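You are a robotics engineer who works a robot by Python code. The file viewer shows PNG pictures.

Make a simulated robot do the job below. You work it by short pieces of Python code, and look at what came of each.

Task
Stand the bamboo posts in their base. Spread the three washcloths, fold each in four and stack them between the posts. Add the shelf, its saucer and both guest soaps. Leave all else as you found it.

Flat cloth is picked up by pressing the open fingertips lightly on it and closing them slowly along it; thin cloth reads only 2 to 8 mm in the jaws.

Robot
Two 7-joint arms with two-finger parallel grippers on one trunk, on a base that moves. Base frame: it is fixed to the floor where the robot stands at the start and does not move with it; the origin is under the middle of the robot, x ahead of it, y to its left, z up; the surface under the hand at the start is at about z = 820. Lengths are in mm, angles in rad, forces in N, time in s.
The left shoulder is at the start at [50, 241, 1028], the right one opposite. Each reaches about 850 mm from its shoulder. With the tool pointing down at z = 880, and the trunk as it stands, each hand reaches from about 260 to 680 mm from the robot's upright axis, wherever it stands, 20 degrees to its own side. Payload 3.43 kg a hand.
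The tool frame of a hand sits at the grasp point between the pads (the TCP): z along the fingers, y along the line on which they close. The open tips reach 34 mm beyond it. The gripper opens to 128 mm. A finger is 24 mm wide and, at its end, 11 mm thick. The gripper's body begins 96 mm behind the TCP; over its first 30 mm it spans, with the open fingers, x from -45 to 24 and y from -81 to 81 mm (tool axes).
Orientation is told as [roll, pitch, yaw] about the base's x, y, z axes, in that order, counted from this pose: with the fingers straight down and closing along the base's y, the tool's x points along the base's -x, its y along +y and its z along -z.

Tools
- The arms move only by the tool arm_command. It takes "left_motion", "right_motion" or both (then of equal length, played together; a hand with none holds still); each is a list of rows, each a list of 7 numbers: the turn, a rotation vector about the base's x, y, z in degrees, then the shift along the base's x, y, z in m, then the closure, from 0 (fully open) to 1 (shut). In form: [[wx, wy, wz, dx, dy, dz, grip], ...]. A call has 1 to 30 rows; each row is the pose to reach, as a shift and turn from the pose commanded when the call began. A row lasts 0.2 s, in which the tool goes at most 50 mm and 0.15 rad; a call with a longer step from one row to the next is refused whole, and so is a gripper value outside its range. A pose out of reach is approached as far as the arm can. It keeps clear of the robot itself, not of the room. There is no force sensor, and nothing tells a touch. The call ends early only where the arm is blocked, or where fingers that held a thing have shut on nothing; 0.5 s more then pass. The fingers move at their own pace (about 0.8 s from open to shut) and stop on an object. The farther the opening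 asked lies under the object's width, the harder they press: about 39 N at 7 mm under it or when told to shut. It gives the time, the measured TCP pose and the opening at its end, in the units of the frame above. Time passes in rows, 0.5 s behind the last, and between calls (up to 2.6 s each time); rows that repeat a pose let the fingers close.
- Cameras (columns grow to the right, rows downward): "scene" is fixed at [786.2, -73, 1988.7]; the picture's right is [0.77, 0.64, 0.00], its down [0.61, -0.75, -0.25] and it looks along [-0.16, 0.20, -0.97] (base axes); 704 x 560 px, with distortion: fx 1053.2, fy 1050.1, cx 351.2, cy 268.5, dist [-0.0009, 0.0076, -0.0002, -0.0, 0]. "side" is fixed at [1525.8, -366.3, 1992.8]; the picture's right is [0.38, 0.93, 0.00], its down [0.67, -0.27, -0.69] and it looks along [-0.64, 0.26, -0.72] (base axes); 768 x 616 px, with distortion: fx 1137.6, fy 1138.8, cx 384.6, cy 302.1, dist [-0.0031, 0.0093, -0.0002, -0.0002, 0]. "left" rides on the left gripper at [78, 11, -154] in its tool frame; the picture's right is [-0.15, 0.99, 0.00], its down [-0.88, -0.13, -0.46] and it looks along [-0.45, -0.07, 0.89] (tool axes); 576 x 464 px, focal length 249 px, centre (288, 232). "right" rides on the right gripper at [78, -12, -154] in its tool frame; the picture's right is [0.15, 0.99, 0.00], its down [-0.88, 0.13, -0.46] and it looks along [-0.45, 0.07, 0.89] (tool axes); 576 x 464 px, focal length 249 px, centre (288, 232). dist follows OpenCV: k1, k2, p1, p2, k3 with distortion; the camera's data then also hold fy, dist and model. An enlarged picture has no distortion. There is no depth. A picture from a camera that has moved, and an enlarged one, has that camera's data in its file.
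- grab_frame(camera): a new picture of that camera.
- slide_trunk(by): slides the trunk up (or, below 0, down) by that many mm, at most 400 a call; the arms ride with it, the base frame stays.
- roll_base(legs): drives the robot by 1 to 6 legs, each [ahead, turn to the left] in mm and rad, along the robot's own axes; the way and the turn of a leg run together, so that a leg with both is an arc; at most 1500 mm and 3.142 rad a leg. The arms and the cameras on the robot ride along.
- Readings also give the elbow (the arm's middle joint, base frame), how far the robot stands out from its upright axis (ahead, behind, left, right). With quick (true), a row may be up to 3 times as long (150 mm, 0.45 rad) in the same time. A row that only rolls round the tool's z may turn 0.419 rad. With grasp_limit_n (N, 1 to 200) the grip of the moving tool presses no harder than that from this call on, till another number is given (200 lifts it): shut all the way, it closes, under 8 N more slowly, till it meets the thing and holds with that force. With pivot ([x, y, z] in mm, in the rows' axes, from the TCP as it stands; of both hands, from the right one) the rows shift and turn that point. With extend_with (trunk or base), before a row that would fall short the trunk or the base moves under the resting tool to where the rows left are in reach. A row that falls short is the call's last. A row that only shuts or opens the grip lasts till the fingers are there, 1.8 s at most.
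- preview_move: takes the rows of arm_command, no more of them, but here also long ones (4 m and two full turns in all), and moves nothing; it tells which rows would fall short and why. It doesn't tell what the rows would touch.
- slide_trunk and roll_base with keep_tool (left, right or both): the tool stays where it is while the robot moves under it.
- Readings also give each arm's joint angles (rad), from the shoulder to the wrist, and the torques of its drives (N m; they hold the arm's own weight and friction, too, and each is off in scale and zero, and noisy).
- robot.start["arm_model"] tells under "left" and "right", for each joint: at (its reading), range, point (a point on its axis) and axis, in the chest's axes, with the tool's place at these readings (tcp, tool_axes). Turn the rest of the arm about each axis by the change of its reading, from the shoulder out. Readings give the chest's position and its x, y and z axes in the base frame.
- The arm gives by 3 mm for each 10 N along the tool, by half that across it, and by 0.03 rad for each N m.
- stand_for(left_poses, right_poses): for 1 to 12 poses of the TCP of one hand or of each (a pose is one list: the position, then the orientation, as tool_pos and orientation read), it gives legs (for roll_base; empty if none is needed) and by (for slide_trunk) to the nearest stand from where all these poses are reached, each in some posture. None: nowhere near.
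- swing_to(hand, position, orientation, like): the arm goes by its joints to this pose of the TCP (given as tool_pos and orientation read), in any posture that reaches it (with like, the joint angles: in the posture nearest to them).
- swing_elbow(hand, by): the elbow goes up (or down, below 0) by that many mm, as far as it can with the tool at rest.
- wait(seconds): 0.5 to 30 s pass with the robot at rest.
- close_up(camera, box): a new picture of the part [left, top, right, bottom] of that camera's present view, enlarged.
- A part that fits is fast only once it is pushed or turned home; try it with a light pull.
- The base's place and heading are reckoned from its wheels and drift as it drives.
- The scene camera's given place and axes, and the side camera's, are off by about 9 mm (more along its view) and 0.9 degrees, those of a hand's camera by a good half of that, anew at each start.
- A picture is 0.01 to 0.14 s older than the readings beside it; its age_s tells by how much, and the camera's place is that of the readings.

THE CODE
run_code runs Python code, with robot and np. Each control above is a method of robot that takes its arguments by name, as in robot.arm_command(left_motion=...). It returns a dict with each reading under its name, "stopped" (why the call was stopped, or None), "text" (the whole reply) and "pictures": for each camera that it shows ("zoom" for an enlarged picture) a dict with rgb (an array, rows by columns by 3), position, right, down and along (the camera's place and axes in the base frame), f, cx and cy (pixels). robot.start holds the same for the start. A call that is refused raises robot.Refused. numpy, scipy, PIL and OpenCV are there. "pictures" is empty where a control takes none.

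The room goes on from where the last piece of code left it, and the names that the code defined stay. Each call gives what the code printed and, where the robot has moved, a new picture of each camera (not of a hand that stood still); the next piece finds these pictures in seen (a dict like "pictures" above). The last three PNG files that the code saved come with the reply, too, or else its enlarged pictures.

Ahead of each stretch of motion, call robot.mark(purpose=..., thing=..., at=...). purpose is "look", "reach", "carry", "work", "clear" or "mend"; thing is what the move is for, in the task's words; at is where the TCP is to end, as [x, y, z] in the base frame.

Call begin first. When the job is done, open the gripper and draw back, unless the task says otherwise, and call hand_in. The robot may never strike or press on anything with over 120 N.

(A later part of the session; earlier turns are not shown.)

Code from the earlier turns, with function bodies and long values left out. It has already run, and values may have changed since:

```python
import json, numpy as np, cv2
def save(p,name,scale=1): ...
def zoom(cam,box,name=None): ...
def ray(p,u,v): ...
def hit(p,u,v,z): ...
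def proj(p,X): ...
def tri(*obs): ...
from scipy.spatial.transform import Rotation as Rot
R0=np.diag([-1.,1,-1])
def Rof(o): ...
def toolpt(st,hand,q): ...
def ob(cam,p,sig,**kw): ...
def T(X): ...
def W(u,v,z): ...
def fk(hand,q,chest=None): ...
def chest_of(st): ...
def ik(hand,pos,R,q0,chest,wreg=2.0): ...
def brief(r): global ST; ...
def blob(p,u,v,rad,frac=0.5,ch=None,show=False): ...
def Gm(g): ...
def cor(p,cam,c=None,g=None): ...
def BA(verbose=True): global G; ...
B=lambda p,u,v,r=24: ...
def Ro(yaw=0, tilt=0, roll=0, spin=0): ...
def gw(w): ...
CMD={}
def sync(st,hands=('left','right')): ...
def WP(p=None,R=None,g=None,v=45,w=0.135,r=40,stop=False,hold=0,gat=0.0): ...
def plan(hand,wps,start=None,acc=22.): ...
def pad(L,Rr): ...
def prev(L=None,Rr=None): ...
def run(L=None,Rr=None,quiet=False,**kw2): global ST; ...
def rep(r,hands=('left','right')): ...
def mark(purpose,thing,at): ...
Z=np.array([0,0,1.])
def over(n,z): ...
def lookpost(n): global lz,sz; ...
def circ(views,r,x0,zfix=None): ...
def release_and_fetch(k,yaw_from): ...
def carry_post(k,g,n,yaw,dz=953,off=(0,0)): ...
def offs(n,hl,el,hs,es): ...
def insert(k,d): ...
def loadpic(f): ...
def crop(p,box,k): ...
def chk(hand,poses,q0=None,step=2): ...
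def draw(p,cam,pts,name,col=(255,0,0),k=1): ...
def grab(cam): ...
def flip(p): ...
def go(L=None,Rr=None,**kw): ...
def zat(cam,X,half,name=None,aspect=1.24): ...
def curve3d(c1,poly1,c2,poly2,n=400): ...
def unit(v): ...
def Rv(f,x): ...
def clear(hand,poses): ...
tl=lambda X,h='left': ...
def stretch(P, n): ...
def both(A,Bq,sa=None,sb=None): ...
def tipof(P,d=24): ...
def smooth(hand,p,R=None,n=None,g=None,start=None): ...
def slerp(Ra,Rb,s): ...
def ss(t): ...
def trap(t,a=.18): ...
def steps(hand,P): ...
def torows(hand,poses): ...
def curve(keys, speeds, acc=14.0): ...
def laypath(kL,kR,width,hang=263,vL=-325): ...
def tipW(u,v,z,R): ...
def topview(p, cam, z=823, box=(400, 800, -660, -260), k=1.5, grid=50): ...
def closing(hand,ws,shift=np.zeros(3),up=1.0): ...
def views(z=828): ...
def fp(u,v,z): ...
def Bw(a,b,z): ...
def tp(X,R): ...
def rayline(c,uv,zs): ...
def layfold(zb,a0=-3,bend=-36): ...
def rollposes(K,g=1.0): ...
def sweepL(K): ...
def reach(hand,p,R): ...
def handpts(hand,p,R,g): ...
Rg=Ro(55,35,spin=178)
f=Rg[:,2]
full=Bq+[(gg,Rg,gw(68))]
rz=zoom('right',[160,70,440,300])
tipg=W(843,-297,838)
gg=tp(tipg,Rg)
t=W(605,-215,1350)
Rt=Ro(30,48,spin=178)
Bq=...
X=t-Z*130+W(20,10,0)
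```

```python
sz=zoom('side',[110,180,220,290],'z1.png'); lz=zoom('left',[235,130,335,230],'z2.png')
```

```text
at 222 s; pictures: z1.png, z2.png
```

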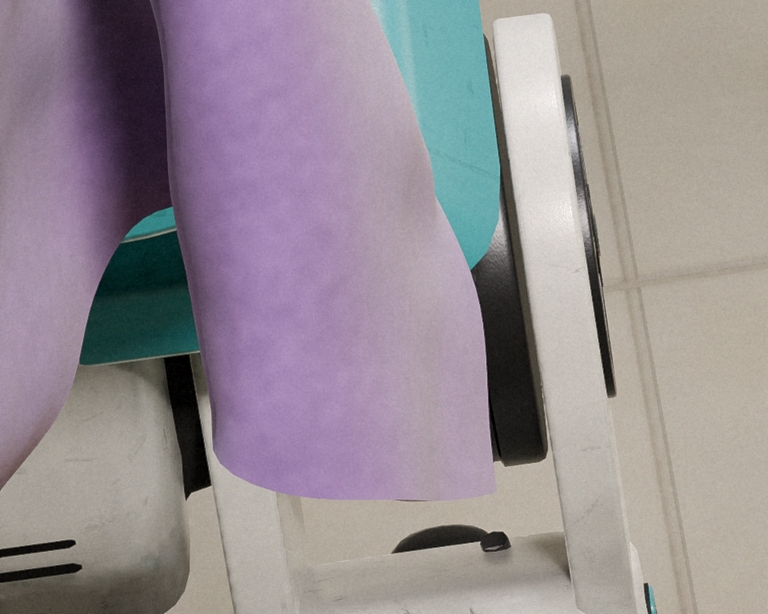

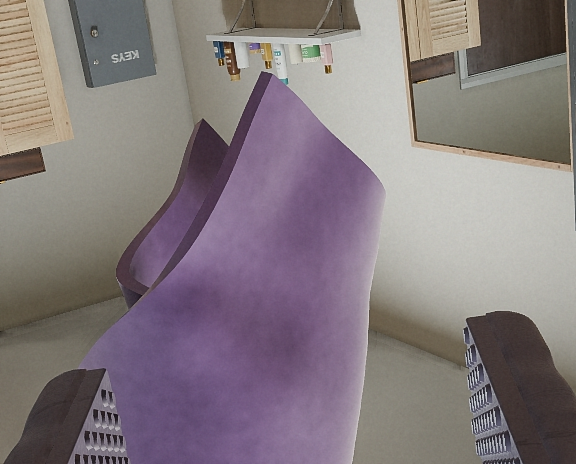

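```python
Dc,Lc=cor(sz,'side'),cor(lz,'left')
Bc=tri((Dc,495,493),(Lc,272,74)); print('B',T(Bc[0]),Bc[1])
e2=curve3d(Dc,[(491,440),(487,380),(481,320),(460,255)],Lc,[(272,74),(252,122),(228,180),(195,243),(165,278),(130,312)])
e1=curve3d(Dc,[(440,498),(370,499),(300,496),(250,483)],Lc,[(272,74),(300,101),(330,133),(360,160),(385,188)])
def flap(B,pa,pb):
    a=unit(pa-B); b=unit(pb-B); n=unit(np.cross(a,b)); d=unit(a+b)
    hd=lambda x:(round(np.degrees(np.arctan2(T(x)[1],T(x)[0]))),round(np.degrees(np.arcsin(x[2]))))
    print('edge a',hd(a),'edge b',hd(b),'diag',hd(d),'normal',hd(n),'angle',round(np.degrees(np.arccos(a@b)))); return a,b,n,d
ea,eb,nn,dd=flap(Bc[0],e1[1],e2[1])
```

```text
B [ 648.  -128.5 1128.6] [1.1, 1.1]
   (491, 440) [ 641.9 -127.3 1135.4] [0.0, 0.0]
   (487, 380) [ 634.6 -126.3 1144.3] [0.1, 0.1]
   (481, 320) [ 627.3 -125.6 1153.3] [0.0, 0.0]
   (460, 255) [ 619.4 -127.5 1163.5] [0.0, 0.0]
   (440, 498) [ 658.2 -138.3 1137.7] [0.0, 0.0]
   (370, 499) [ 688.5 -149.7 1169. ] [0.0, 0.0]
   (300, 496) [ 694.8 -161.1 1175.1] [2.4, 2.4]
   (250, 483) [ 697.5 -168.7 1179.1] [5.1, 5.1]
edge a (-28, 41) edge b (171, 49) diag (-85, 80) normal (-110, -9) angle 88
at 222 s; pictures: none, as the robot has not moved
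```

```python
RL=Ro(-26,110); f=RL[:,2]; kL=np.array([9,0,7.])
gB=Bc[0]-RL@kL; pre=gB-f*62
A=plan('left',[WP(pre,RL,gw(56),v=28)])
full=A+[(gB,RL,gw(56))]
chk('left',full);clear('left',full); assert 'every row' in prev(full)['text']
mark('reach','purple washcloth corner',gB)
run(A)
sz=zat('side',Bc[0]+Z*20,70,'z1.png'); lz=zoom('left',[210,120,370,270],'z2.png')
```

```text
left ik worst 13.0 q [2.05, 1.15, -2.42, 2.42, 2.24, 1.08, -0.83] elbow [ 332.5  225.4 1176.5]
left post clearance 38 lowest body z 963
8 rows: left hand would fall short: row 5, 6, 7, 8 (row 5: joint 3 at its end (1 is at the shoulder); short by 19.0 mm and 0.105 rad; another posture of the arm reaches the last pose; with extend_with the robot looks for a place from which the rows are in reach)
Traceback (most recent call last):
  File "code93", line 6, in <module>
    chk('left',full);clear('left',full); assert 'every row' in prev(full)['text']
                                                ^^^^^^^^^^^^^^^^^^^^^^^^^^^^^^^^^
AssertionError
at 222 s; pictures: scene, side
```

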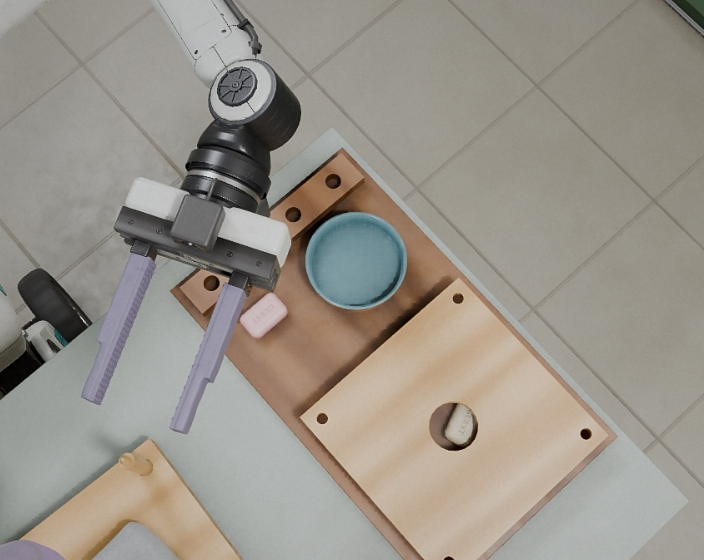

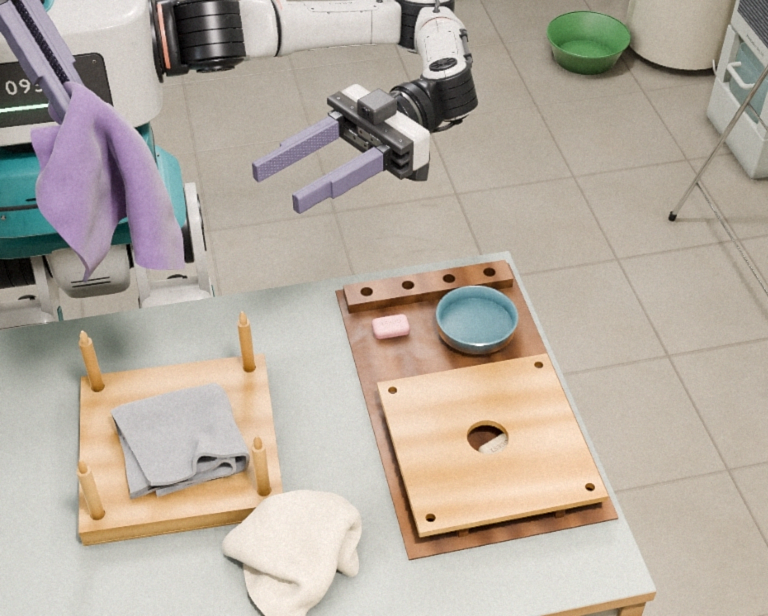

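```python
p0,Rr0,_=CMD['right']
for (hu,hv,hz,hy,ht),(ly,lt) in [((640,-230,1385,8,55),(-48,110)),((640,-230,1385,0,55),(-56,110)),((650,-220,1385,5,60),(-55,115)),((660,-200,1370,0,60),(-58,105))]:
    t=W(hu,hv,hz); Rt=Ro(hy,ht,spin=178); dR=Rot.from_euler('z',np.radians(hy-30)).as_matrix()
    Bp=t+Rt[:,2]*24+dR@(Bc[0]-p0-Rr0[:,2]*24)
    RL=Ro(ly,lt); gB=Bp-RL@kL; pre=gB-RL[:,2]*62
    A=plan('left',[WP(pre,RL,gw(56),v=28)])+[(gB,RL,gw(56))]; Bq=smooth('right',t,Rt,n=8)
    print(T(Bp),round(reach('right',t,Rt))); chk('left',A); prev(A,Bq)
```

```text
[ 714.1 -165.6 1165.9] 546
left ik worst 96.0 q [2.11, 1.01, -2.37, 1.99, 1.73, 0.75, -0.02] elbow [ 361.7  202.  1205.4]
8 rows: left hand would fall short: row 3, 4, 5, 6, 7, 8 (row 3: joint 3, 5 at its end (1 is at the shoulder); short by 13.0 mm and 0.035 rad; another posture of the arm reaches the last pose; with extend_with the robot looks for a place from which the rows are in reach)
[ 722.3 -176.5 1165.9] 559
left ik worst 107.3 q [2.16, 0.9, -2.47, 1.84, 1.53, 0.86, 0.28] elbow [ 381.1  180.6 1225.8]
9 rows: left hand would fall short: row 3, 4, 5, 6, 7, 8, 9 (row 3: joint 3, 5 at its end (1 is at the shoulder); short by 17.0 mm and 0.035 rad; another posture of the arm reaches the last pose; with extend_with the robot looks for a place from which the rows are in reach)
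[ 728.5 -159.5 1167.6] 542
left ik worst 132.7 q [2.09, 0.9, -2.45, 1.8, 1.53, 0.97, 0.27] elbow [ 385.9  181.7 1213.5]
8 rows: left hand would fall short: row 3, 4, 5, 6, 7, 8 (row 3: joint 3, 5 at its end (1 is at the shoulder); short by 29.0 mm and 0.07 rad; another posture of the arm reaches the last pose; with extend_with the robot looks for a place from which the rows are in reach)
[ 743.4 -146.5 1152.6] 558
left ik worst 116.0 q [0.92, 0.96, -0.77, 1.7, 2.84, -0.43, -1.48] elbow [ 361.7  193.1 1023.8]
8 rows: left hand would fall short: row 3, 4, 5, 6, 7, 8 (row 3: joint 3, 5 at its end (1 is at the shoulder); short by 29.0 mm and 0.052 rad; another posture of the arm reaches the last pose; with extend_with the robot looks for a place from which the rows are in reach)
at 222 s; pictures: scene, side
```

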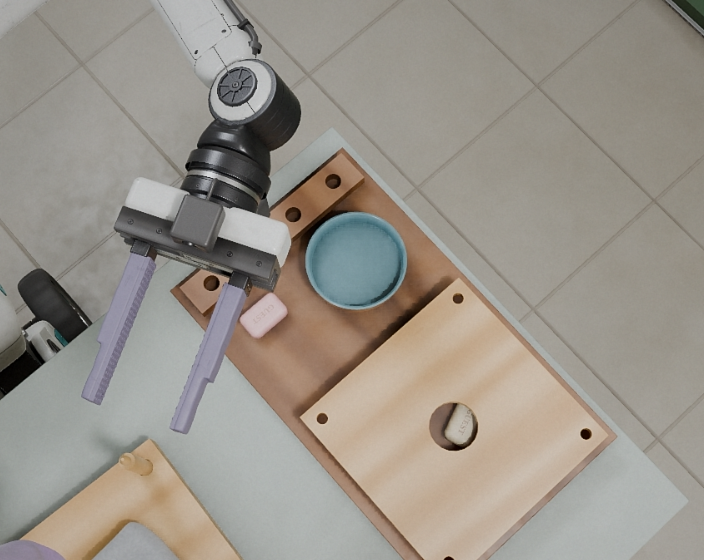

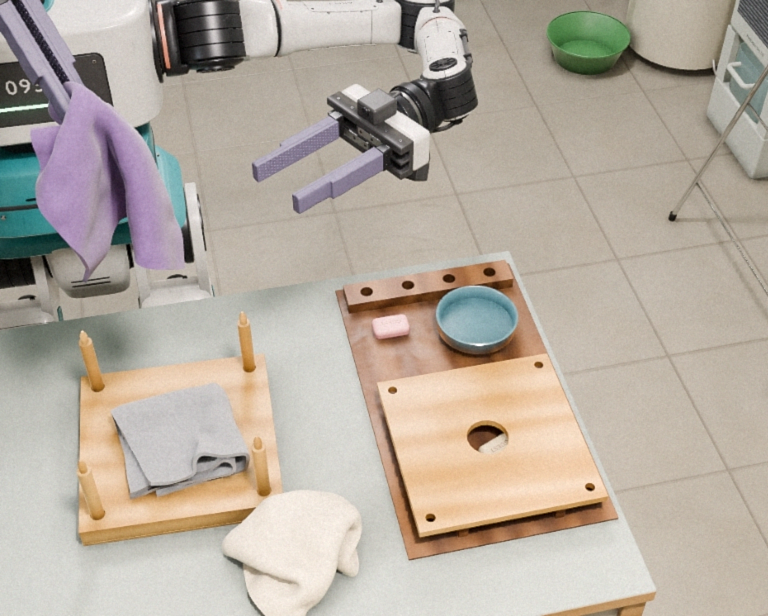

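```python
RL=Ro(-26,110); f=RL[:,2]; gB=Bc[0]-RL@kL; pre=gB-f*62
mark('reach','purple washcloth corner',gB)
r=robot.swing_elbow(hand='left',by=-170); ST=r; rep(r,['left']); print(r['stopped'])
A=plan('left',[WP(pre,RL,gw(56),v=28)])
full=A+[(gB,RL,gw(56))]
chk('left',full);clear('left',full); assert 'every row' in prev(full)['text']
run(A)
sz=zat('side',Bc[0]+Z*20,70,'z1.png'); lz=zoom('left',[210,120,370,270],'z2.png')
```

```text
t 223.3 left uvz [ 569.7   10.2 1170.1] err [-0.3  0.2  0.1] [-0.  -0.2 -0.2] w 60.2 q [2.96, 1.99, -2.47, 1.97, 2.48, -1.01, -0.88] elb [ 197.7  237.5 1011. ] tq [4.31, -10.45, 5.43, 1.63, 0.81, 0.68, -0.03]
None
left ik worst 12.5 q [2.04, 1.15, -2.42, 2.42, 2.24, 1.08, -0.83] elbow [ 332.9  225.3 1177.2]
left post clearance 38 lowest body z 963
8 rows: left hand would fall short: row 5, 6, 7, 8 (row 5: joint 3 at its end (1 is at the shoulder); short by 20.0 mm and 0.105 rad; another posture of the arm reaches the last pose; with extend_with the robot looks for a place from which the rows are in reach)
Traceback (most recent call last):
  File "code95", line 7, in <module>
    chk('left',full);clear('left',full); assert 'every row' in prev(full)['text']
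                                                ^^^^^^^^^^^^^^^^^^^^^^^^^^^^^^^^^
AssertionError
at 224 s; pictures: scene, left, side
```

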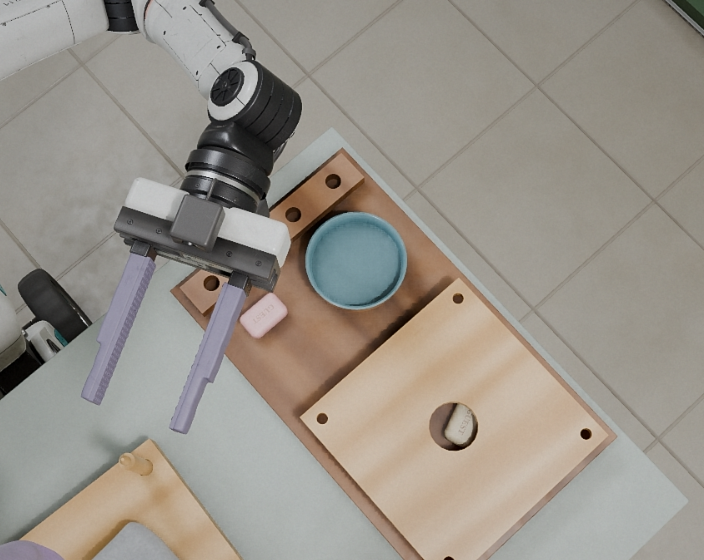

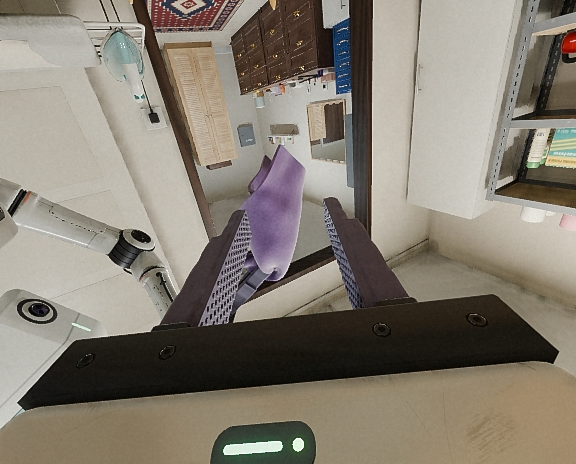

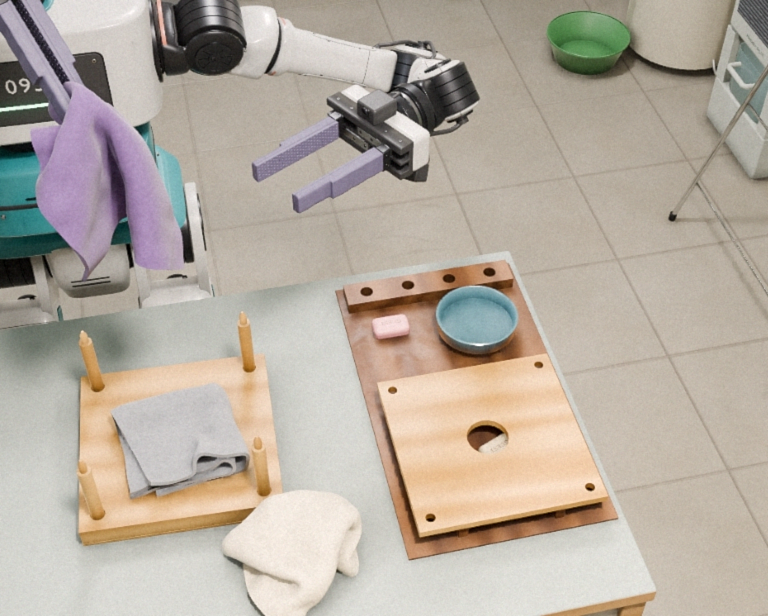

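```python
def eul(R): return [float(x) for x in Rot.from_matrix(R@R0.T).as_euler('xyz')]
ch=chest_of(ST); qa=np.array(ST['left_joint angles'])
for tgt,Rt_ in [(pre-f*15+Z*15,RL),(W(575,-70,1150),Ro(-32,105))]:
  for seed in ([0.03,0.2,0.0,2.3,1.64,-0.56,-1.19],[0.44,0.82,-0.44,2.2,2.0,-0.5,-1.0]):
    qb,e=ik('left',tgt,Rt_,np.array(seed),ch); print('qb',qb.round(2).tolist(),round(e,1))
    P=[fk('left',qa+(qb-qa)*s,ch) for s in np.linspace(0,1,11)]
    print(' tcp',[T(x[0]).round().astype(int).tolist() for x in P]); print(' elb',[T(x[2][3]).round().astype(int).tolist() for x in P[::2]]); clear('left',[(x[0],x[1],gw(60)) for x in P])
```

```text
qb [-0.12, 0.12, 0.28, 2.49, 1.23, -0.64, -0.68] 23.6
 tcp [[569, 10, 1170], [577, 5, 1154], [586, -32, 1138], [589, -96, 1117], [575, -174, 1098], [545, -250, 1094], [513, -303, 1115], [501, -316, 1155], [523, -281, 1187], [565, -200, 1179], [591, -87, 1115]]
 elb [[198, 238, 1011], [212, 260, 1126], [320, 235, 1150], [398, 173, 1046], [348, 89, 894], [180, -8, 821]]
left post clearance 59 lowest body z 960
qb [-0.27, 1.05, -0.02, 2.49, 2.05, 0.35, -1.15] 23.6
 tcp [[569, 10, 1170], [582, 21, 1159], [596, 10, 1149], [609, -20, 1138], [615, -64, 1124], [614, -113, 1112], [605, -155, 1107], [596, -178, 1111], [591, -175, 1118], [592, -144, 1121], [591, -87, 1115]]
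 elb [[198, 238, 1011], [170, 256, 1086], [210, 260, 1130], [262, 253, 1105], [261, 238, 1031], [182, 218, 973]]
left post clearance 42 lowest body z 960
qb [0.02, 0.34, 0.45, 2.49, 1.31, -0.84, -0.38] 15.8
 tcp [[569, 10, 1170], [571, 9, 1161], [577, -20, 1154], [580, -73, 1143], [574, -139, 1132], [555, -203, 1130], [533, -249, 1144], [524, -263, 1172], [537, -235, 1196], [566, -166, 1193], [586, -64, 1148]]
 elb [[198, 238, 1011], [202, 260, 1117], [293, 244, 1152], [375, 200, 1076], [358, 137, 938], [224, 60, 839]]
left post clearance 107 lowest body z 1008
qb [-0.57, 1.2, 0.51, 2.49, 2.33, 0.15, -1.06] 15.9
 tcp [[569, 10, 1170], [575, 25, 1166], [582, 17, 1165], [592, -11, 1161], [597, -53, 1155], [597, -97, 1148], [591, -132, 1145], [586, -149, 1148], [585, -142, 1152], [587, -112, 1153], [586, -64, 1148]]
 elb [[198, 238, 1011], [160, 255, 1084], [191, 260, 1134], [237, 258, 1119], [233, 252, 1063], [162, 242, 1030]]
left post clearance 95 lowest body z 1008
at 224 s; pictures: none, as the robot has not moved
```

```python
t=W(645,-230,1385); Rt=Ro(5,56,spin=178); dR=Rot.from_euler('z',np.radians(5-30)).as_matrix()
Bp=t+Rt[:,2]*24+dR@(Bc[0]-p0-Rr0[:,2]*24); print(T(Bp))
for P1,R1 in [(W(630,-60,1150),Ro(-58,72)),(W(650,-70,1140),Ro(-62,80)),(W(640,-60,1170),Ro(-70,85))]:
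  for ly,lt in [(-52,110),(-52,100)]:
    RL=Ro(ly,lt); gB=Bp-RL@kL; pre=gB-RL[:,2]*62
    A1=plan('left',[WP(P1,R1,gw(56),v=28)]); A2=plan('left',[WP(pre,RL,v=15,w=.06)],start=A1[-1])+[(gB,RL,gw(56))]
    q=chk('left',A1); prev(A1); prev(A1+A2)
```

```text
[ 722.6 -169.6 1166.2]
left ik worst 0.0 q [2.76, 1.42, -2.54, 1.96, 2.62, -0.69, -0.88] elbow [ 240.9  253.6 1175.8]
5 rows: every row is in reach
18 rows: every row is in reach
left ik worst 0.0 q [2.76, 1.42, -2.54, 1.96, 2.62, -0.69, -0.88] elbow [ 240.9  253.6 1175.8]
5 rows: every row is in reach
15 rows: every row is in reach
left ik worst 2.4 q [2.07, 1.42, -1.95, 1.88, 2.84, -0.67, -1.19] elbow [ 265.3  252.  1152.8]
5 rows: every row is in reach
16 rows: every row is in reach
left ik worst 2.4 q [2.07, 1.42, -1.95, 1.88, 2.84, -0.67, -1.19] elbow [ 265.3  252.  1152.8]
5 rows: every row is in reach
13 rows: every row is in reach
left ik worst 18.6 q [1.39, 1.38, -1.17, 1.74, 2.84, -0.9, -1.2] elbow [ 280.5  249.2 1121.9]
5 rows: left hand would fall short: row 3, 4, 5 (row 3: joint 3, 5 at its end (1 is at the shoulder); short by 20.0 mm and 0.035 rad; another posture of the arm reaches the last pose; with extend_with the robot looks for a place from which the rows are in reach)
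16 rows: left hand would fall short: row 3, 4, 5, 6, 7, 8, 9, 10, 11, 12, 13, 14, 15, 16 (row 3: joint 3, 5 at its end (1 is at the shoulder); short by 20.0 mm and 0.035 rad; another posture of the arm reaches the last pose; with extend_with the robot looks for a place from which the rows are in reach)
left ik worst 18.6 q [1.39, 1.38, -1.17, 1.74, 2.84, -0.9, -1.2] elbow [ 280.5  249.2 1121.9]
5 rows: left hand would fall short: row 3, 4, 5 (row 3: joint 3, 5 at its end (1 is at the shoulder); short by 20.0 mm and 0.035 rad; another posture of the arm reaches the last pose; with extend_with the robot looks for a place from which the rows are in reach)
14 rows: left hand would fall short: row 3, 4, 5, 6, 7, 8, 9, 10, 11, 12, 13, 14 (row 3: joint 3, 5 at its end (1 is at the shoulder); short by 20.0 mm and 0.035 rad; another posture of the arm reaches the last pose; with extend_with the robot looks for a place from which the rows are in reach)
at 224 s; pictures: scene, side
```

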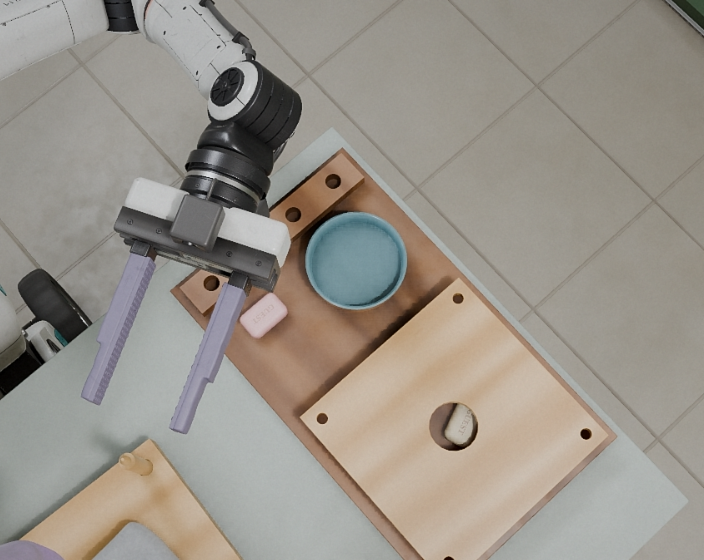

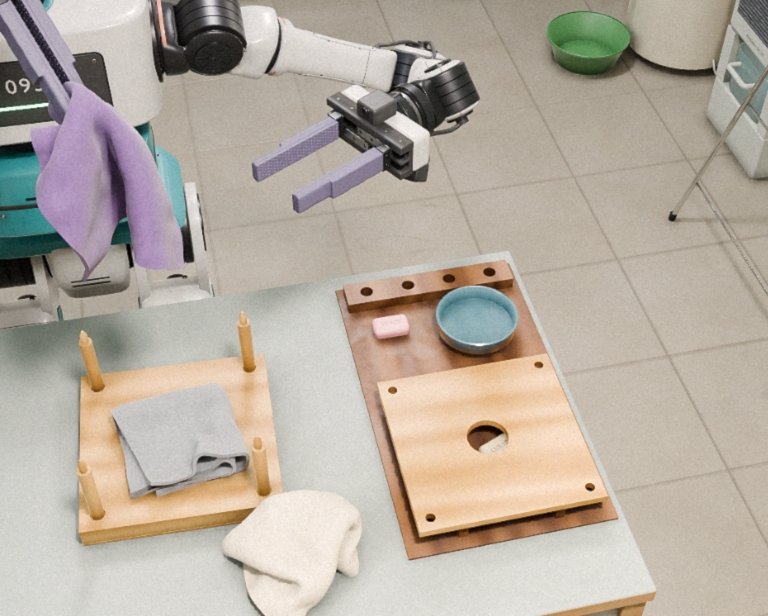

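```python
RL=Ro(-52,104); gB=Bp-RL@kL; pre=gB-RL[:,2]*62
A1=plan('left',[WP(W(635,-60,1148),Ro(-59,76),gw(56),v=22)]); A2=plan('left',[WP(pre,RL,v=15,w=.08)],start=A1[-1])
Bq=smooth('right',t,Rt,n=10)
clear('left',A1+A2); assert 'every row' in prev(A1+A2+[(gB,RL,gw(56))],Bq)['text']
mark('reach','purple washcloth corner',gB)
run(A1+A2,Bq)
sz=zat('side',Bp+Z*20,70,'z1.png'); lz=zoom('left',[210,120,370,270],'z2.png')
```

```text
left post clearance 89 lowest body z 1023
15 rows: every row is in reach
t 227.5 left uvz [ 680.2 -114.9 1158.2] err [ 0.2  0.2 -0. ] [ 0.2  0.1 -0. ] w 56.3 q [0.61, 1.14, -0.5, 2.01, 2.77, -0.25, -1.4] elb [ 296.8  226.1 1025. ] tq [8.11, 5.83, 6.61, 1.94, 0.33, 0.19, -0.03]
t 227.5 right uvz [ 645.  -229.5 1384.7] err [-0.   0.5 -0.3] [-0.3 -0.   0.1] w 7.6 q [2.53, -0.05, -1.51, 1.04, -1.58, 1.54, 0.99] elb [ 367.4 -500.9 1380. ] tq [10.81, 5.4, 3.59, -4.32, -0.97, -0.4, 0.04]
at 229 s; pictures: scene, right, left, side, z1.png, z2.png
```

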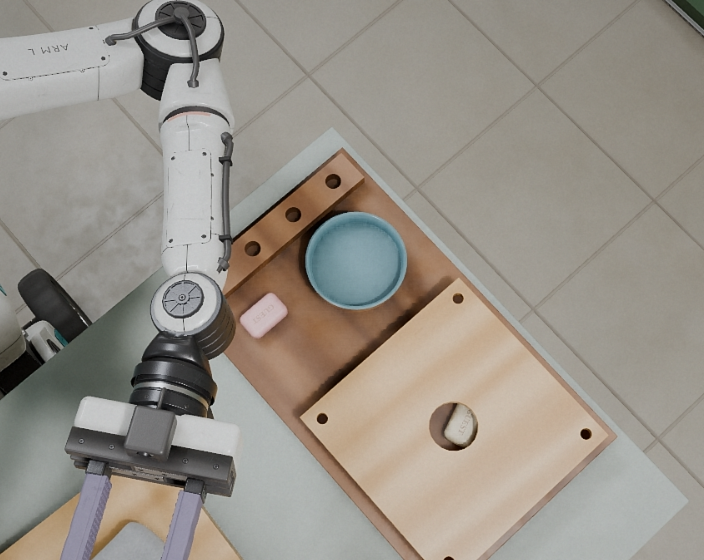

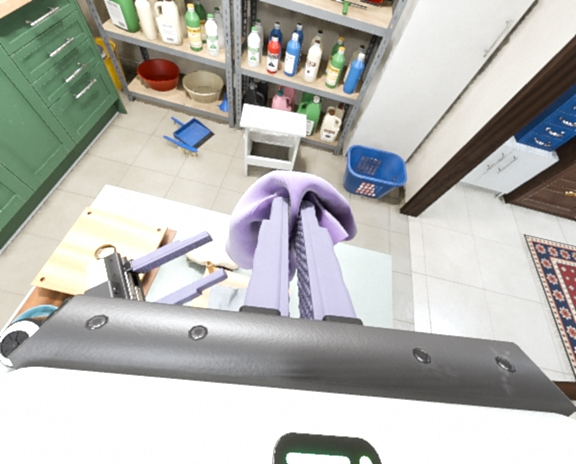

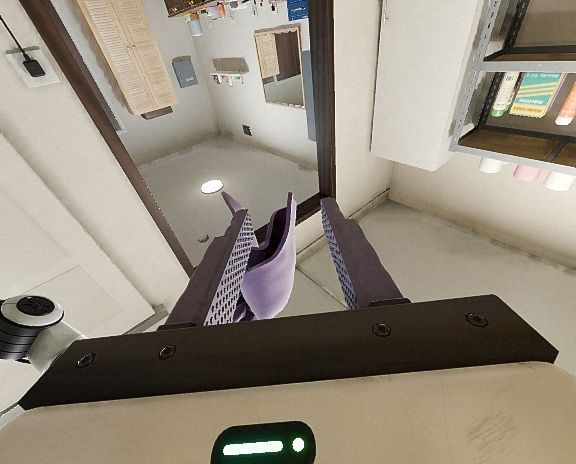

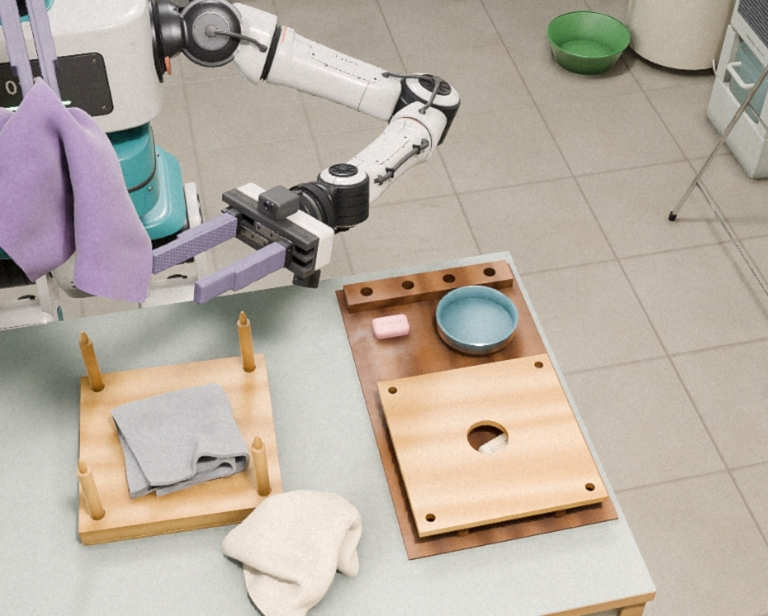

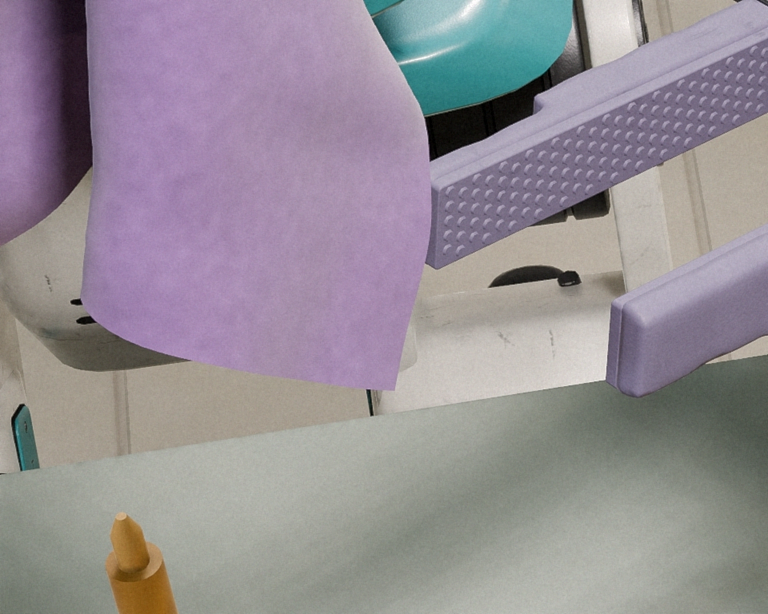

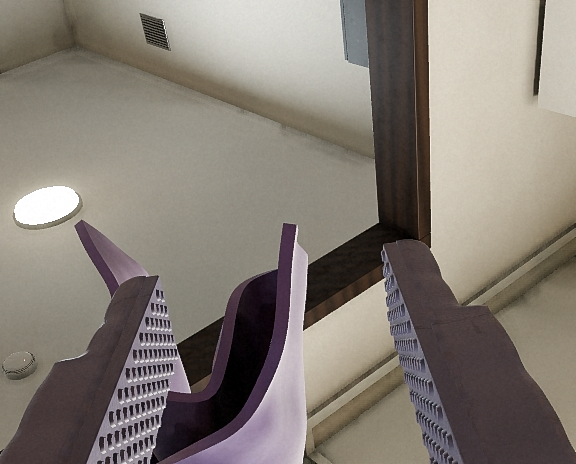

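```python
Dc,Lc=cor(sz,'side'),cor(lz,'left')
Bc=tri((Dc,396,390),(Lc,294,224)); print('B',T(Bc[0]),Bc[1],tl(Bc[0]))
e2=curve3d(Dc,[(409,320),(427,240),(430,180)],Lc,[(296,224),(291,275),(287,325),(277,370),(258,408),(230,435)])
e1=curve3d(Dc,[(330,384),(250,371)],Lc,[(297,226),(299,245),(304,255),(290,262),(250,278),(237,295)])
print([tl(x) for x in e2],[tl(x) for x in e1])
p,R,_=CMD['left']; k=tl(Bc[0]); t=p+R@(k-np.array([10,1,8.]))
A=plan('left',[WP(t,v=20,stop=True),WP(g=1.0)])
mark('reach','purple washcloth corner',t)
go(A,grasp_limit_n=25)
sz=zat('side',t+Z*20,70,'z1.png')
```

```text
B [ 730.5 -170.5 1168.4] [0.7, 0.7] [ 8.2  5.6 75. ]
   (409, 320) [ 722.1 -165.  1180.8] [0.0, 0.0]
   (427, 240) [ 711.3 -158.1 1194.4] [0.1, 0.1]
   (430, 180) [ 702.4 -155.3 1204.4] [0.1, 0.1]
   (330, 384) [ 740.6 -183.8 1182.6] [0.0, 0.0]
   (250, 371) [ 752.2 -198.8 1202.1] [0.0, 0.0]
[array([-6.1,  2.4, 68.8]), array([-22.2,  -1.9,  60.3]), array([-33.8,  -7.1,  55.3])] [array([-1.5,  5.4, 94.6]), array([-15.8,   5.4, 117.8])]
5 rows: every row is in reach
t 232.8 left uvz [ 723.7 -163.1 1175.8] err [ 0.3  0.1 -0.4] [-0.  -0.1 -0. ] w 2.8 q [0.91, 0.97, -0.75, 1.89, 2.39, -0.19, -1.04] elb [ 359.6  194.7 1025. ] tq [10.35, 3.12, 6.31, 2.25, 0.12, 0.43, 0.0]
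at 233 s; pictures: scene, left, side, z1.png
```

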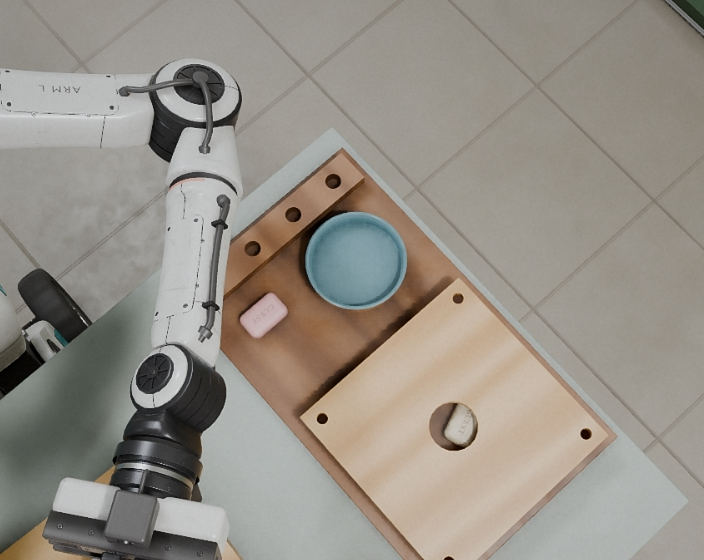

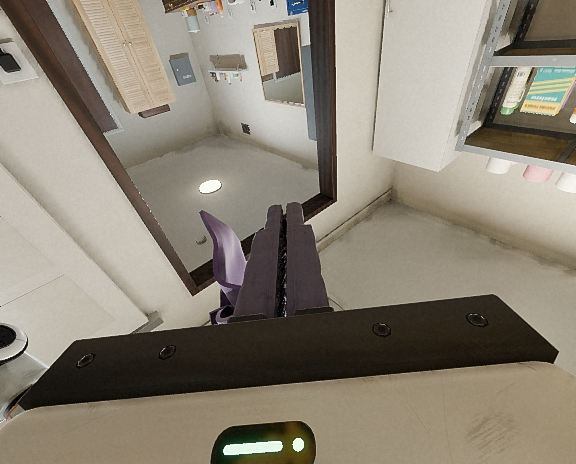

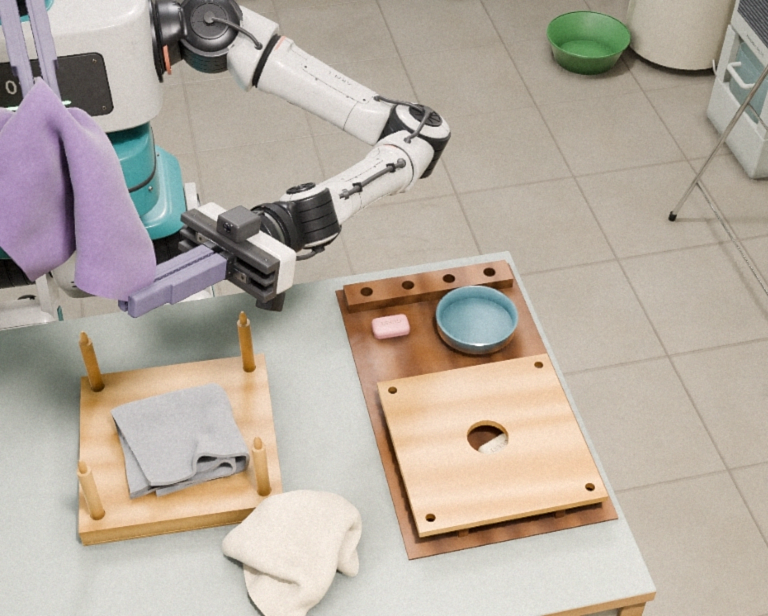

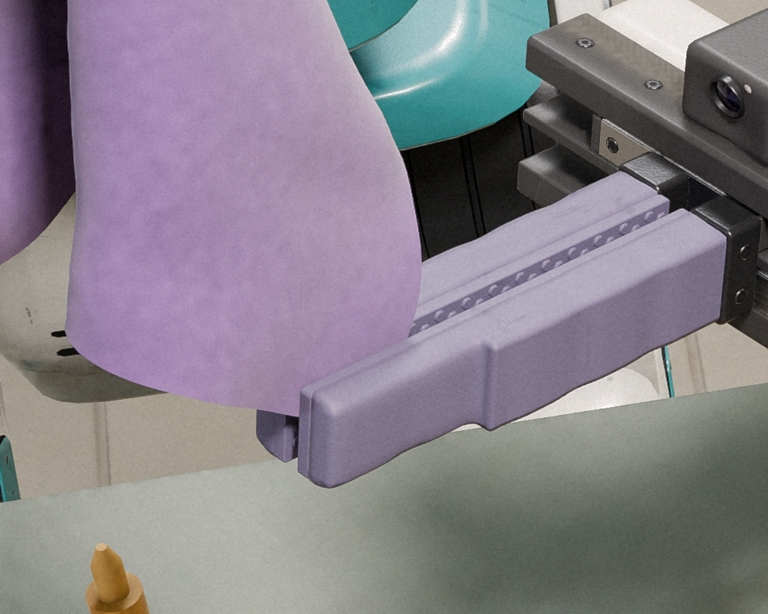

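```python
def handover_paths(rt,rR):
    A=plan('left',[WP(W(665,-135,1340),Ro(-18,48,spin=45))]); Bq=plan('right',[WP(rt,rR)])
    A,Bq=both(A,Bq); e=Bq[-1]; a0=A[-1][0]; a1=W(625,-60,1338); N=28; A2=[A[-1]]*2
    for j in range(1,N+1):
        s=trap(j/N,.22); A2.append((a0+(a1-a0)*ss(j/N*1.6),Ro(-18*(1-ss(j/N*1.5)),48-30*ss(j/N*2.2),spin=45-183*s),1.0))
    B2=plan('right',[WP(g=gw(60),hold=2),WP(e[0]-e[1][:,2]*50+W(0,-30,0),r=40,v=20),WP(W(600,-370,1160),Ro(62,76,spin=180),gw(36),r=70,v=18,gat=.5),WP(W(655,-235,1110),Ro(80,80,spin=180),v=14)],start=e,acc=8)
    return A,Bq,A2,B2
A,Bq,A2,B2=handover_paths(W(595,-295,1305),Ro(28,60,spin=178))
print([round(np.linalg.norm(tipof(a)-tipof(b))) for a,b in zip(A,Bq)],len(A2),len(B2),steps('left',A+A2))
chk('left',A+A2);chk('right',Bq+B2)
assert 'every row' in prev(A+A2,Bq+B2)['text']
mark('work','purple washcloth',A2[-1][0])
run(A,Bq); run(A2,B2)
lz=zoom('left',[220,90,400,230],'z1.png'); rz=zoom('right',[160,20,420,260],'z2.png'); cz=zoom('scene',[40,380,270,560],'z3.png')
```

```text
[201, 187, 171, 157, 146, 140, 140, 144, 151, 158, 163] 30 27 (np.float64(18.751223742818976), 0.17810893297729274)
left ik worst 0.1 q [2.63, 0.43, -1.97, 0.95, 2.15, -1.92, 2.91] elbow [ 348.3   59.4 1376.5]
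right ik worst 0.0 q [1.33, 0.61, -1.18, 1.71, -1.02, 0.58, -0.7] elbow [ 445.8 -700.1 1072.7]
41 rows: every row is in reach
t 235.7 left uvz [ 664.5 -134.2 1340.2] err [-0.5  0.8  0.2] [-0.3  0.1 -0. ] w 2.8 q [2.55, 0.67, -1.71, 1.48, 1.86, -1.39, -0.2] elb [ 345.6  124.6 1338. ] tq [9.22, -3.72, 4.48, -3.33, -0.56, 0.51, 0.0]
t 235.7 right uvz [ 594.7 -294.8 1305.4] err [-0.3  0.2  0.4] [0.2 0.  0.1] w 7.4 q [2.35, 0.52, -1.4, 1.86, -1.61, 1.26, 1.0] elb [ 383.1 -673.6 1326. ] tq [10.13, 0.39, 4.93, -4.82, -0.74, -0.51, -0.14]
Traceback (most recent call last):
  File "code100", line 14, in <module>
    run(A,Bq); run(A2,B2)
               ~~~^^^^^^^
  File "code17", line 76, in run
    r=robot.arm_command(**kw); ST=r
Refused: row 8 steps farther than a row can; nothing moved
at 236 s; pictures: scene, right, left, side
```

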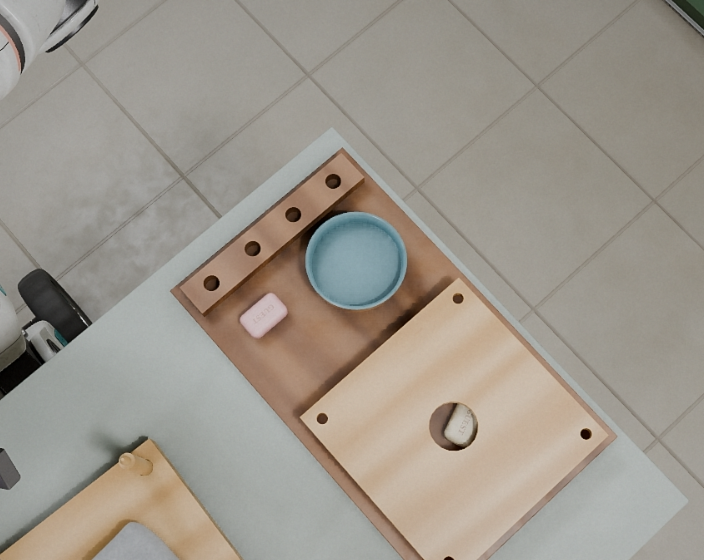

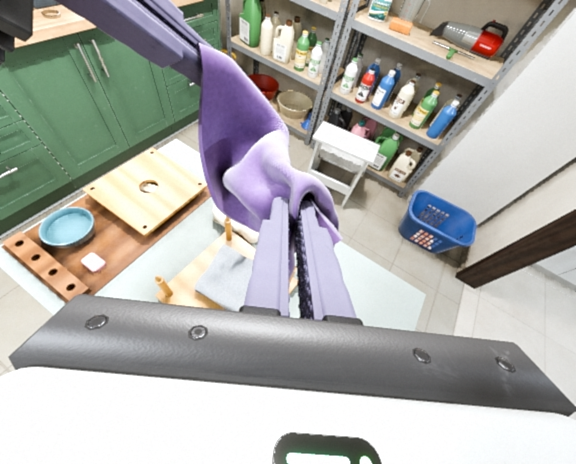

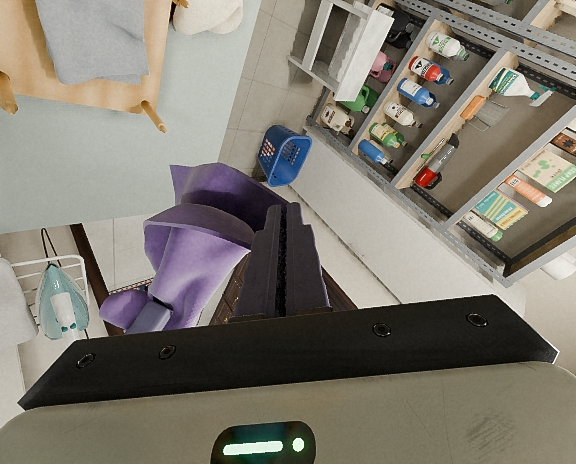

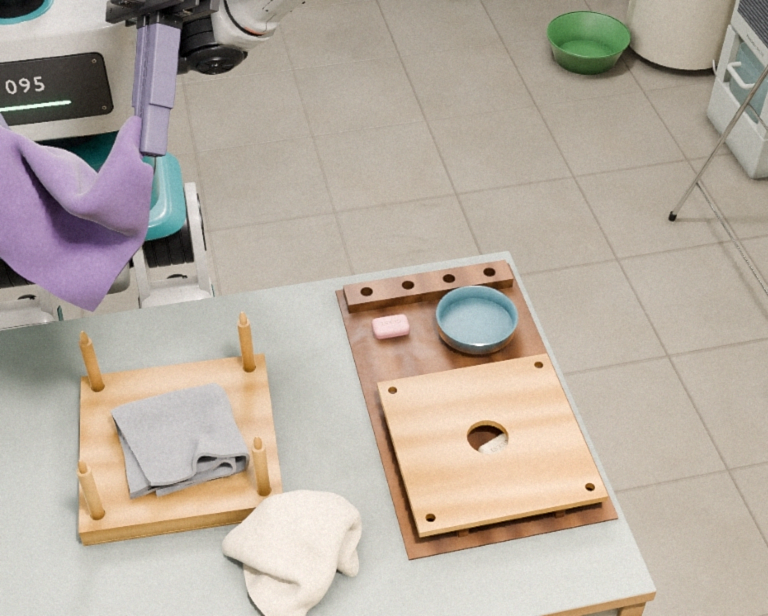

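```python
def retime(L,Rr):
    L,Rr=pad(L,Rr); seqs=[[CMD[h]]+X for h,X in (('left',L),('right',Rr)) if X]; n=len(seqs[0])-1
    c=np.array([max([1.0]+[max(np.linalg.norm(P[i+1][0]-P[i][0])/48,Rot.from_matrix(P[i+1][1]@P[i][1].T).magnitude()/.144) for P in seqs]) for i in range(n)])
    if c.max()<=1.0: return L,Rr
    t=np.r_[0,np.cumsum(c)]; N=int(np.ceil(t[-1])); out=[]
    for P in seqs:
        o=[]
        for j in range(1,N+1):
            s=np.interp(t[-1]*j/N,t,np.arange(n+1)); i=min(int(s-1e-9),n-1); f_=s-i
            o.append((P[i][0]+(P[i+1][0]-P[i][0])*f_,slerp(P[i][1],P[i+1][1],f_),P[i+1][2]))
        out.append(o)
    return (out.pop(0) if L else None),(out.pop(0) if Rr else None)
_run=run
def run(L=None,Rr=None,**kw):
    L,Rr=retime(L,Rr); return _run(L,Rr,**kw)
A2,B2=retime(A2,B2); print(len(A2),steps('left',A2))
mark('work','purple washcloth',A2[-1][0])
go(A2,B2)
lz=zoom('left',[220,90,400,230],'z1.png'); rz=zoom('right',[160,20,420,260],'z2.png'); cz=zoom('scene',[40,380,270,560],'z3.png')
```

```text
33 (np.float64(5.7628553442037544), 0.14042303666532038)
33 rows: every row is in reach
t 245.1 left uvz [ 625.1  -59.9 1337.5] err [ 0.1  0.1 -0.5] [ 0.  -0.3  0.1] w 2.8 q [2.72, 0.4, -2.16, 0.97, 2.29, -1.84, 2.86] elb [ 331.    51.4 1390. ] tq [9.49, -2.0, 2.7, -3.08, -0.3, 0.31, 0.08]
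t 245.1 right uvz [ 654.4 -234.3 1110.5] err [-0.6  0.7  0.5] [-0.1 -0.  -0.2] w 35.8 q [1.34, 0.61, -1.19, 1.71, -1.01, 0.57, -0.7] elb [ 445.3 -701.1 1076. ] tq [14.69, 1.39, 6.97, 1.31, 0.39, -0.83, 0.01]
at 247 s; pictures: scene, right, left, side, z1.png, z2.png, z3.png
```

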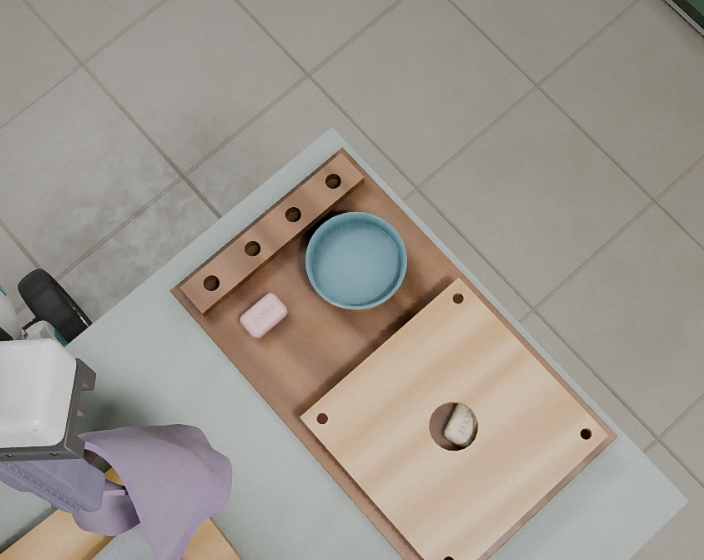

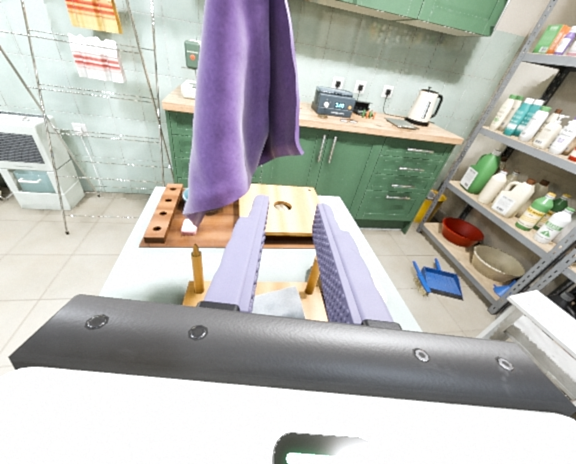

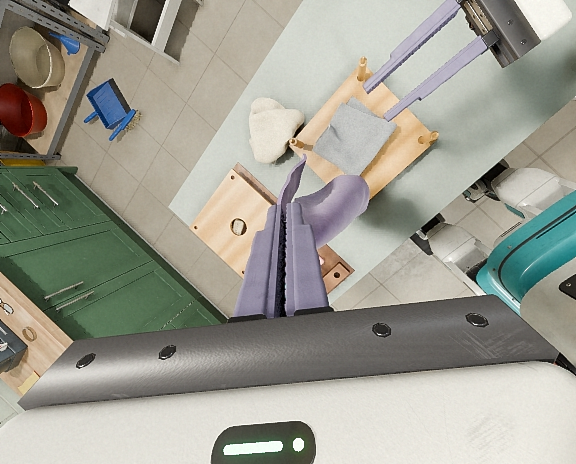

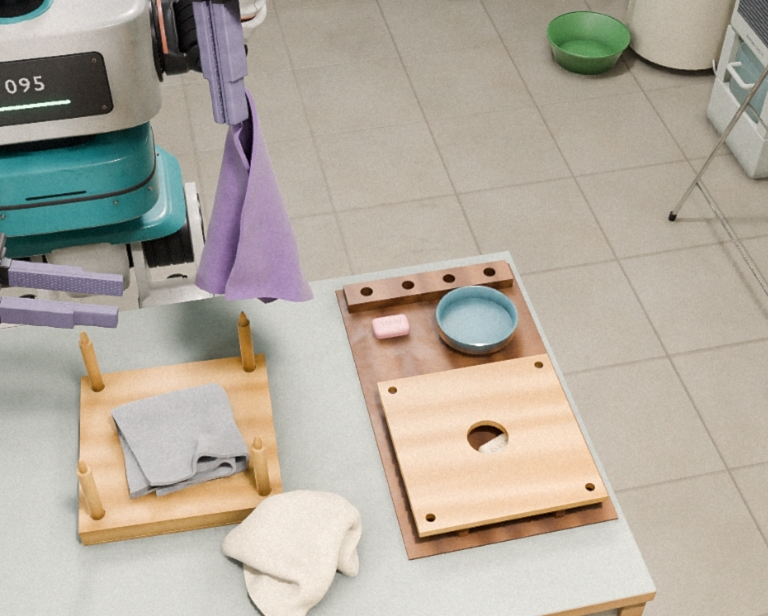

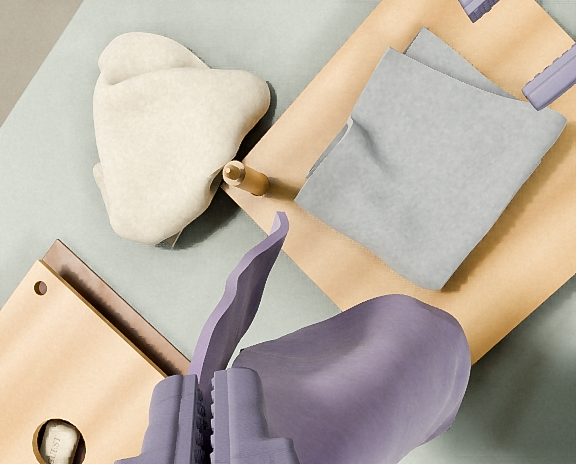

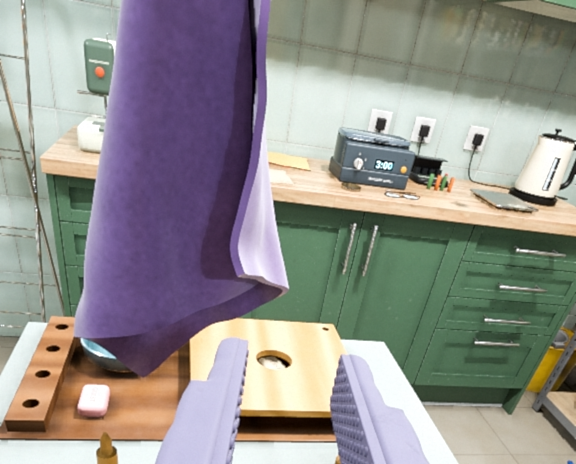

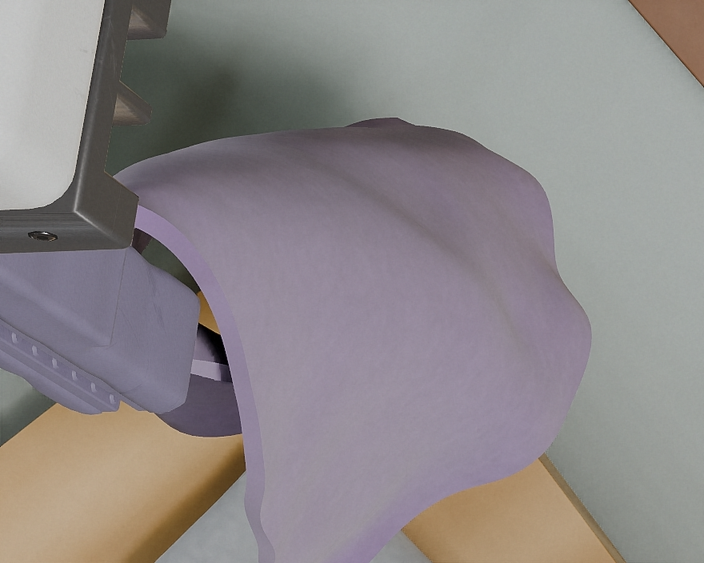

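```python
Sc,Lc,Rc=cor(cz,'scene'),cor(lz,'left'),cor(rz,'right')
Cc=tri((Lc,280,213),(Rc,241,277)); print('C',T(Cc[0]),Cc[1],T(tri((Rc,241,277),(cor(seen['side'],'side'),227,299))[0]))
e1=curve3d(Rc,[(235,250),(241,215),(253,170),(259,110)],Lc,[(280,213),(274,235),(248,258),(232,285),(215,315),(200,345),(195,372)])
e2=curve3d(Rc,[(255,277),(268,282),(287,290)],Lc,[(284,213),(286,230),(275,260),(262,290),(250,325),(235,355)])
ea,eb,nn,dd=flap(Cc[0],e1[1],e2[1])
sz=zoom('side',[180,220,330,320],'z1.png'); lz=zoom('left',[270,130,380,230],'z2.png'); rz=zoom('right',[220,80,340,200],'z3.png')
```

```text
C [ 669.1  -89.5 1099.6] [19.5, 19.5] [ 655.8  -85.8 1089.1]
   (235, 250) [ 663.1    2.8 1080.3] [8.6, 8.6]
   (241, 215) [ 662.1   -5.6 1108.9] [6.4, 6.4]
   (253, 170) [ 662.3  -15.3 1141. ] [2.6, 2.6]
   (259, 110) [ 659.6  -25.8 1176.4] [1.3, 1.3]
   (255, 277) [ 666.4  -35.7 1075.4] [0.0, 0.0]
   (268, 282) [ 672.9  -53.4 1080. ] [0.0, 0.0]
   (287, 290) [ 681.   -80.1 1087. ] [0.0, 0.0]
edge a (95, 6) edge b (84, -28) diag (90, -11) normal (-177, -16) angle 36
at 248 s; pictures: z1.png, z2.png, z3.png
```

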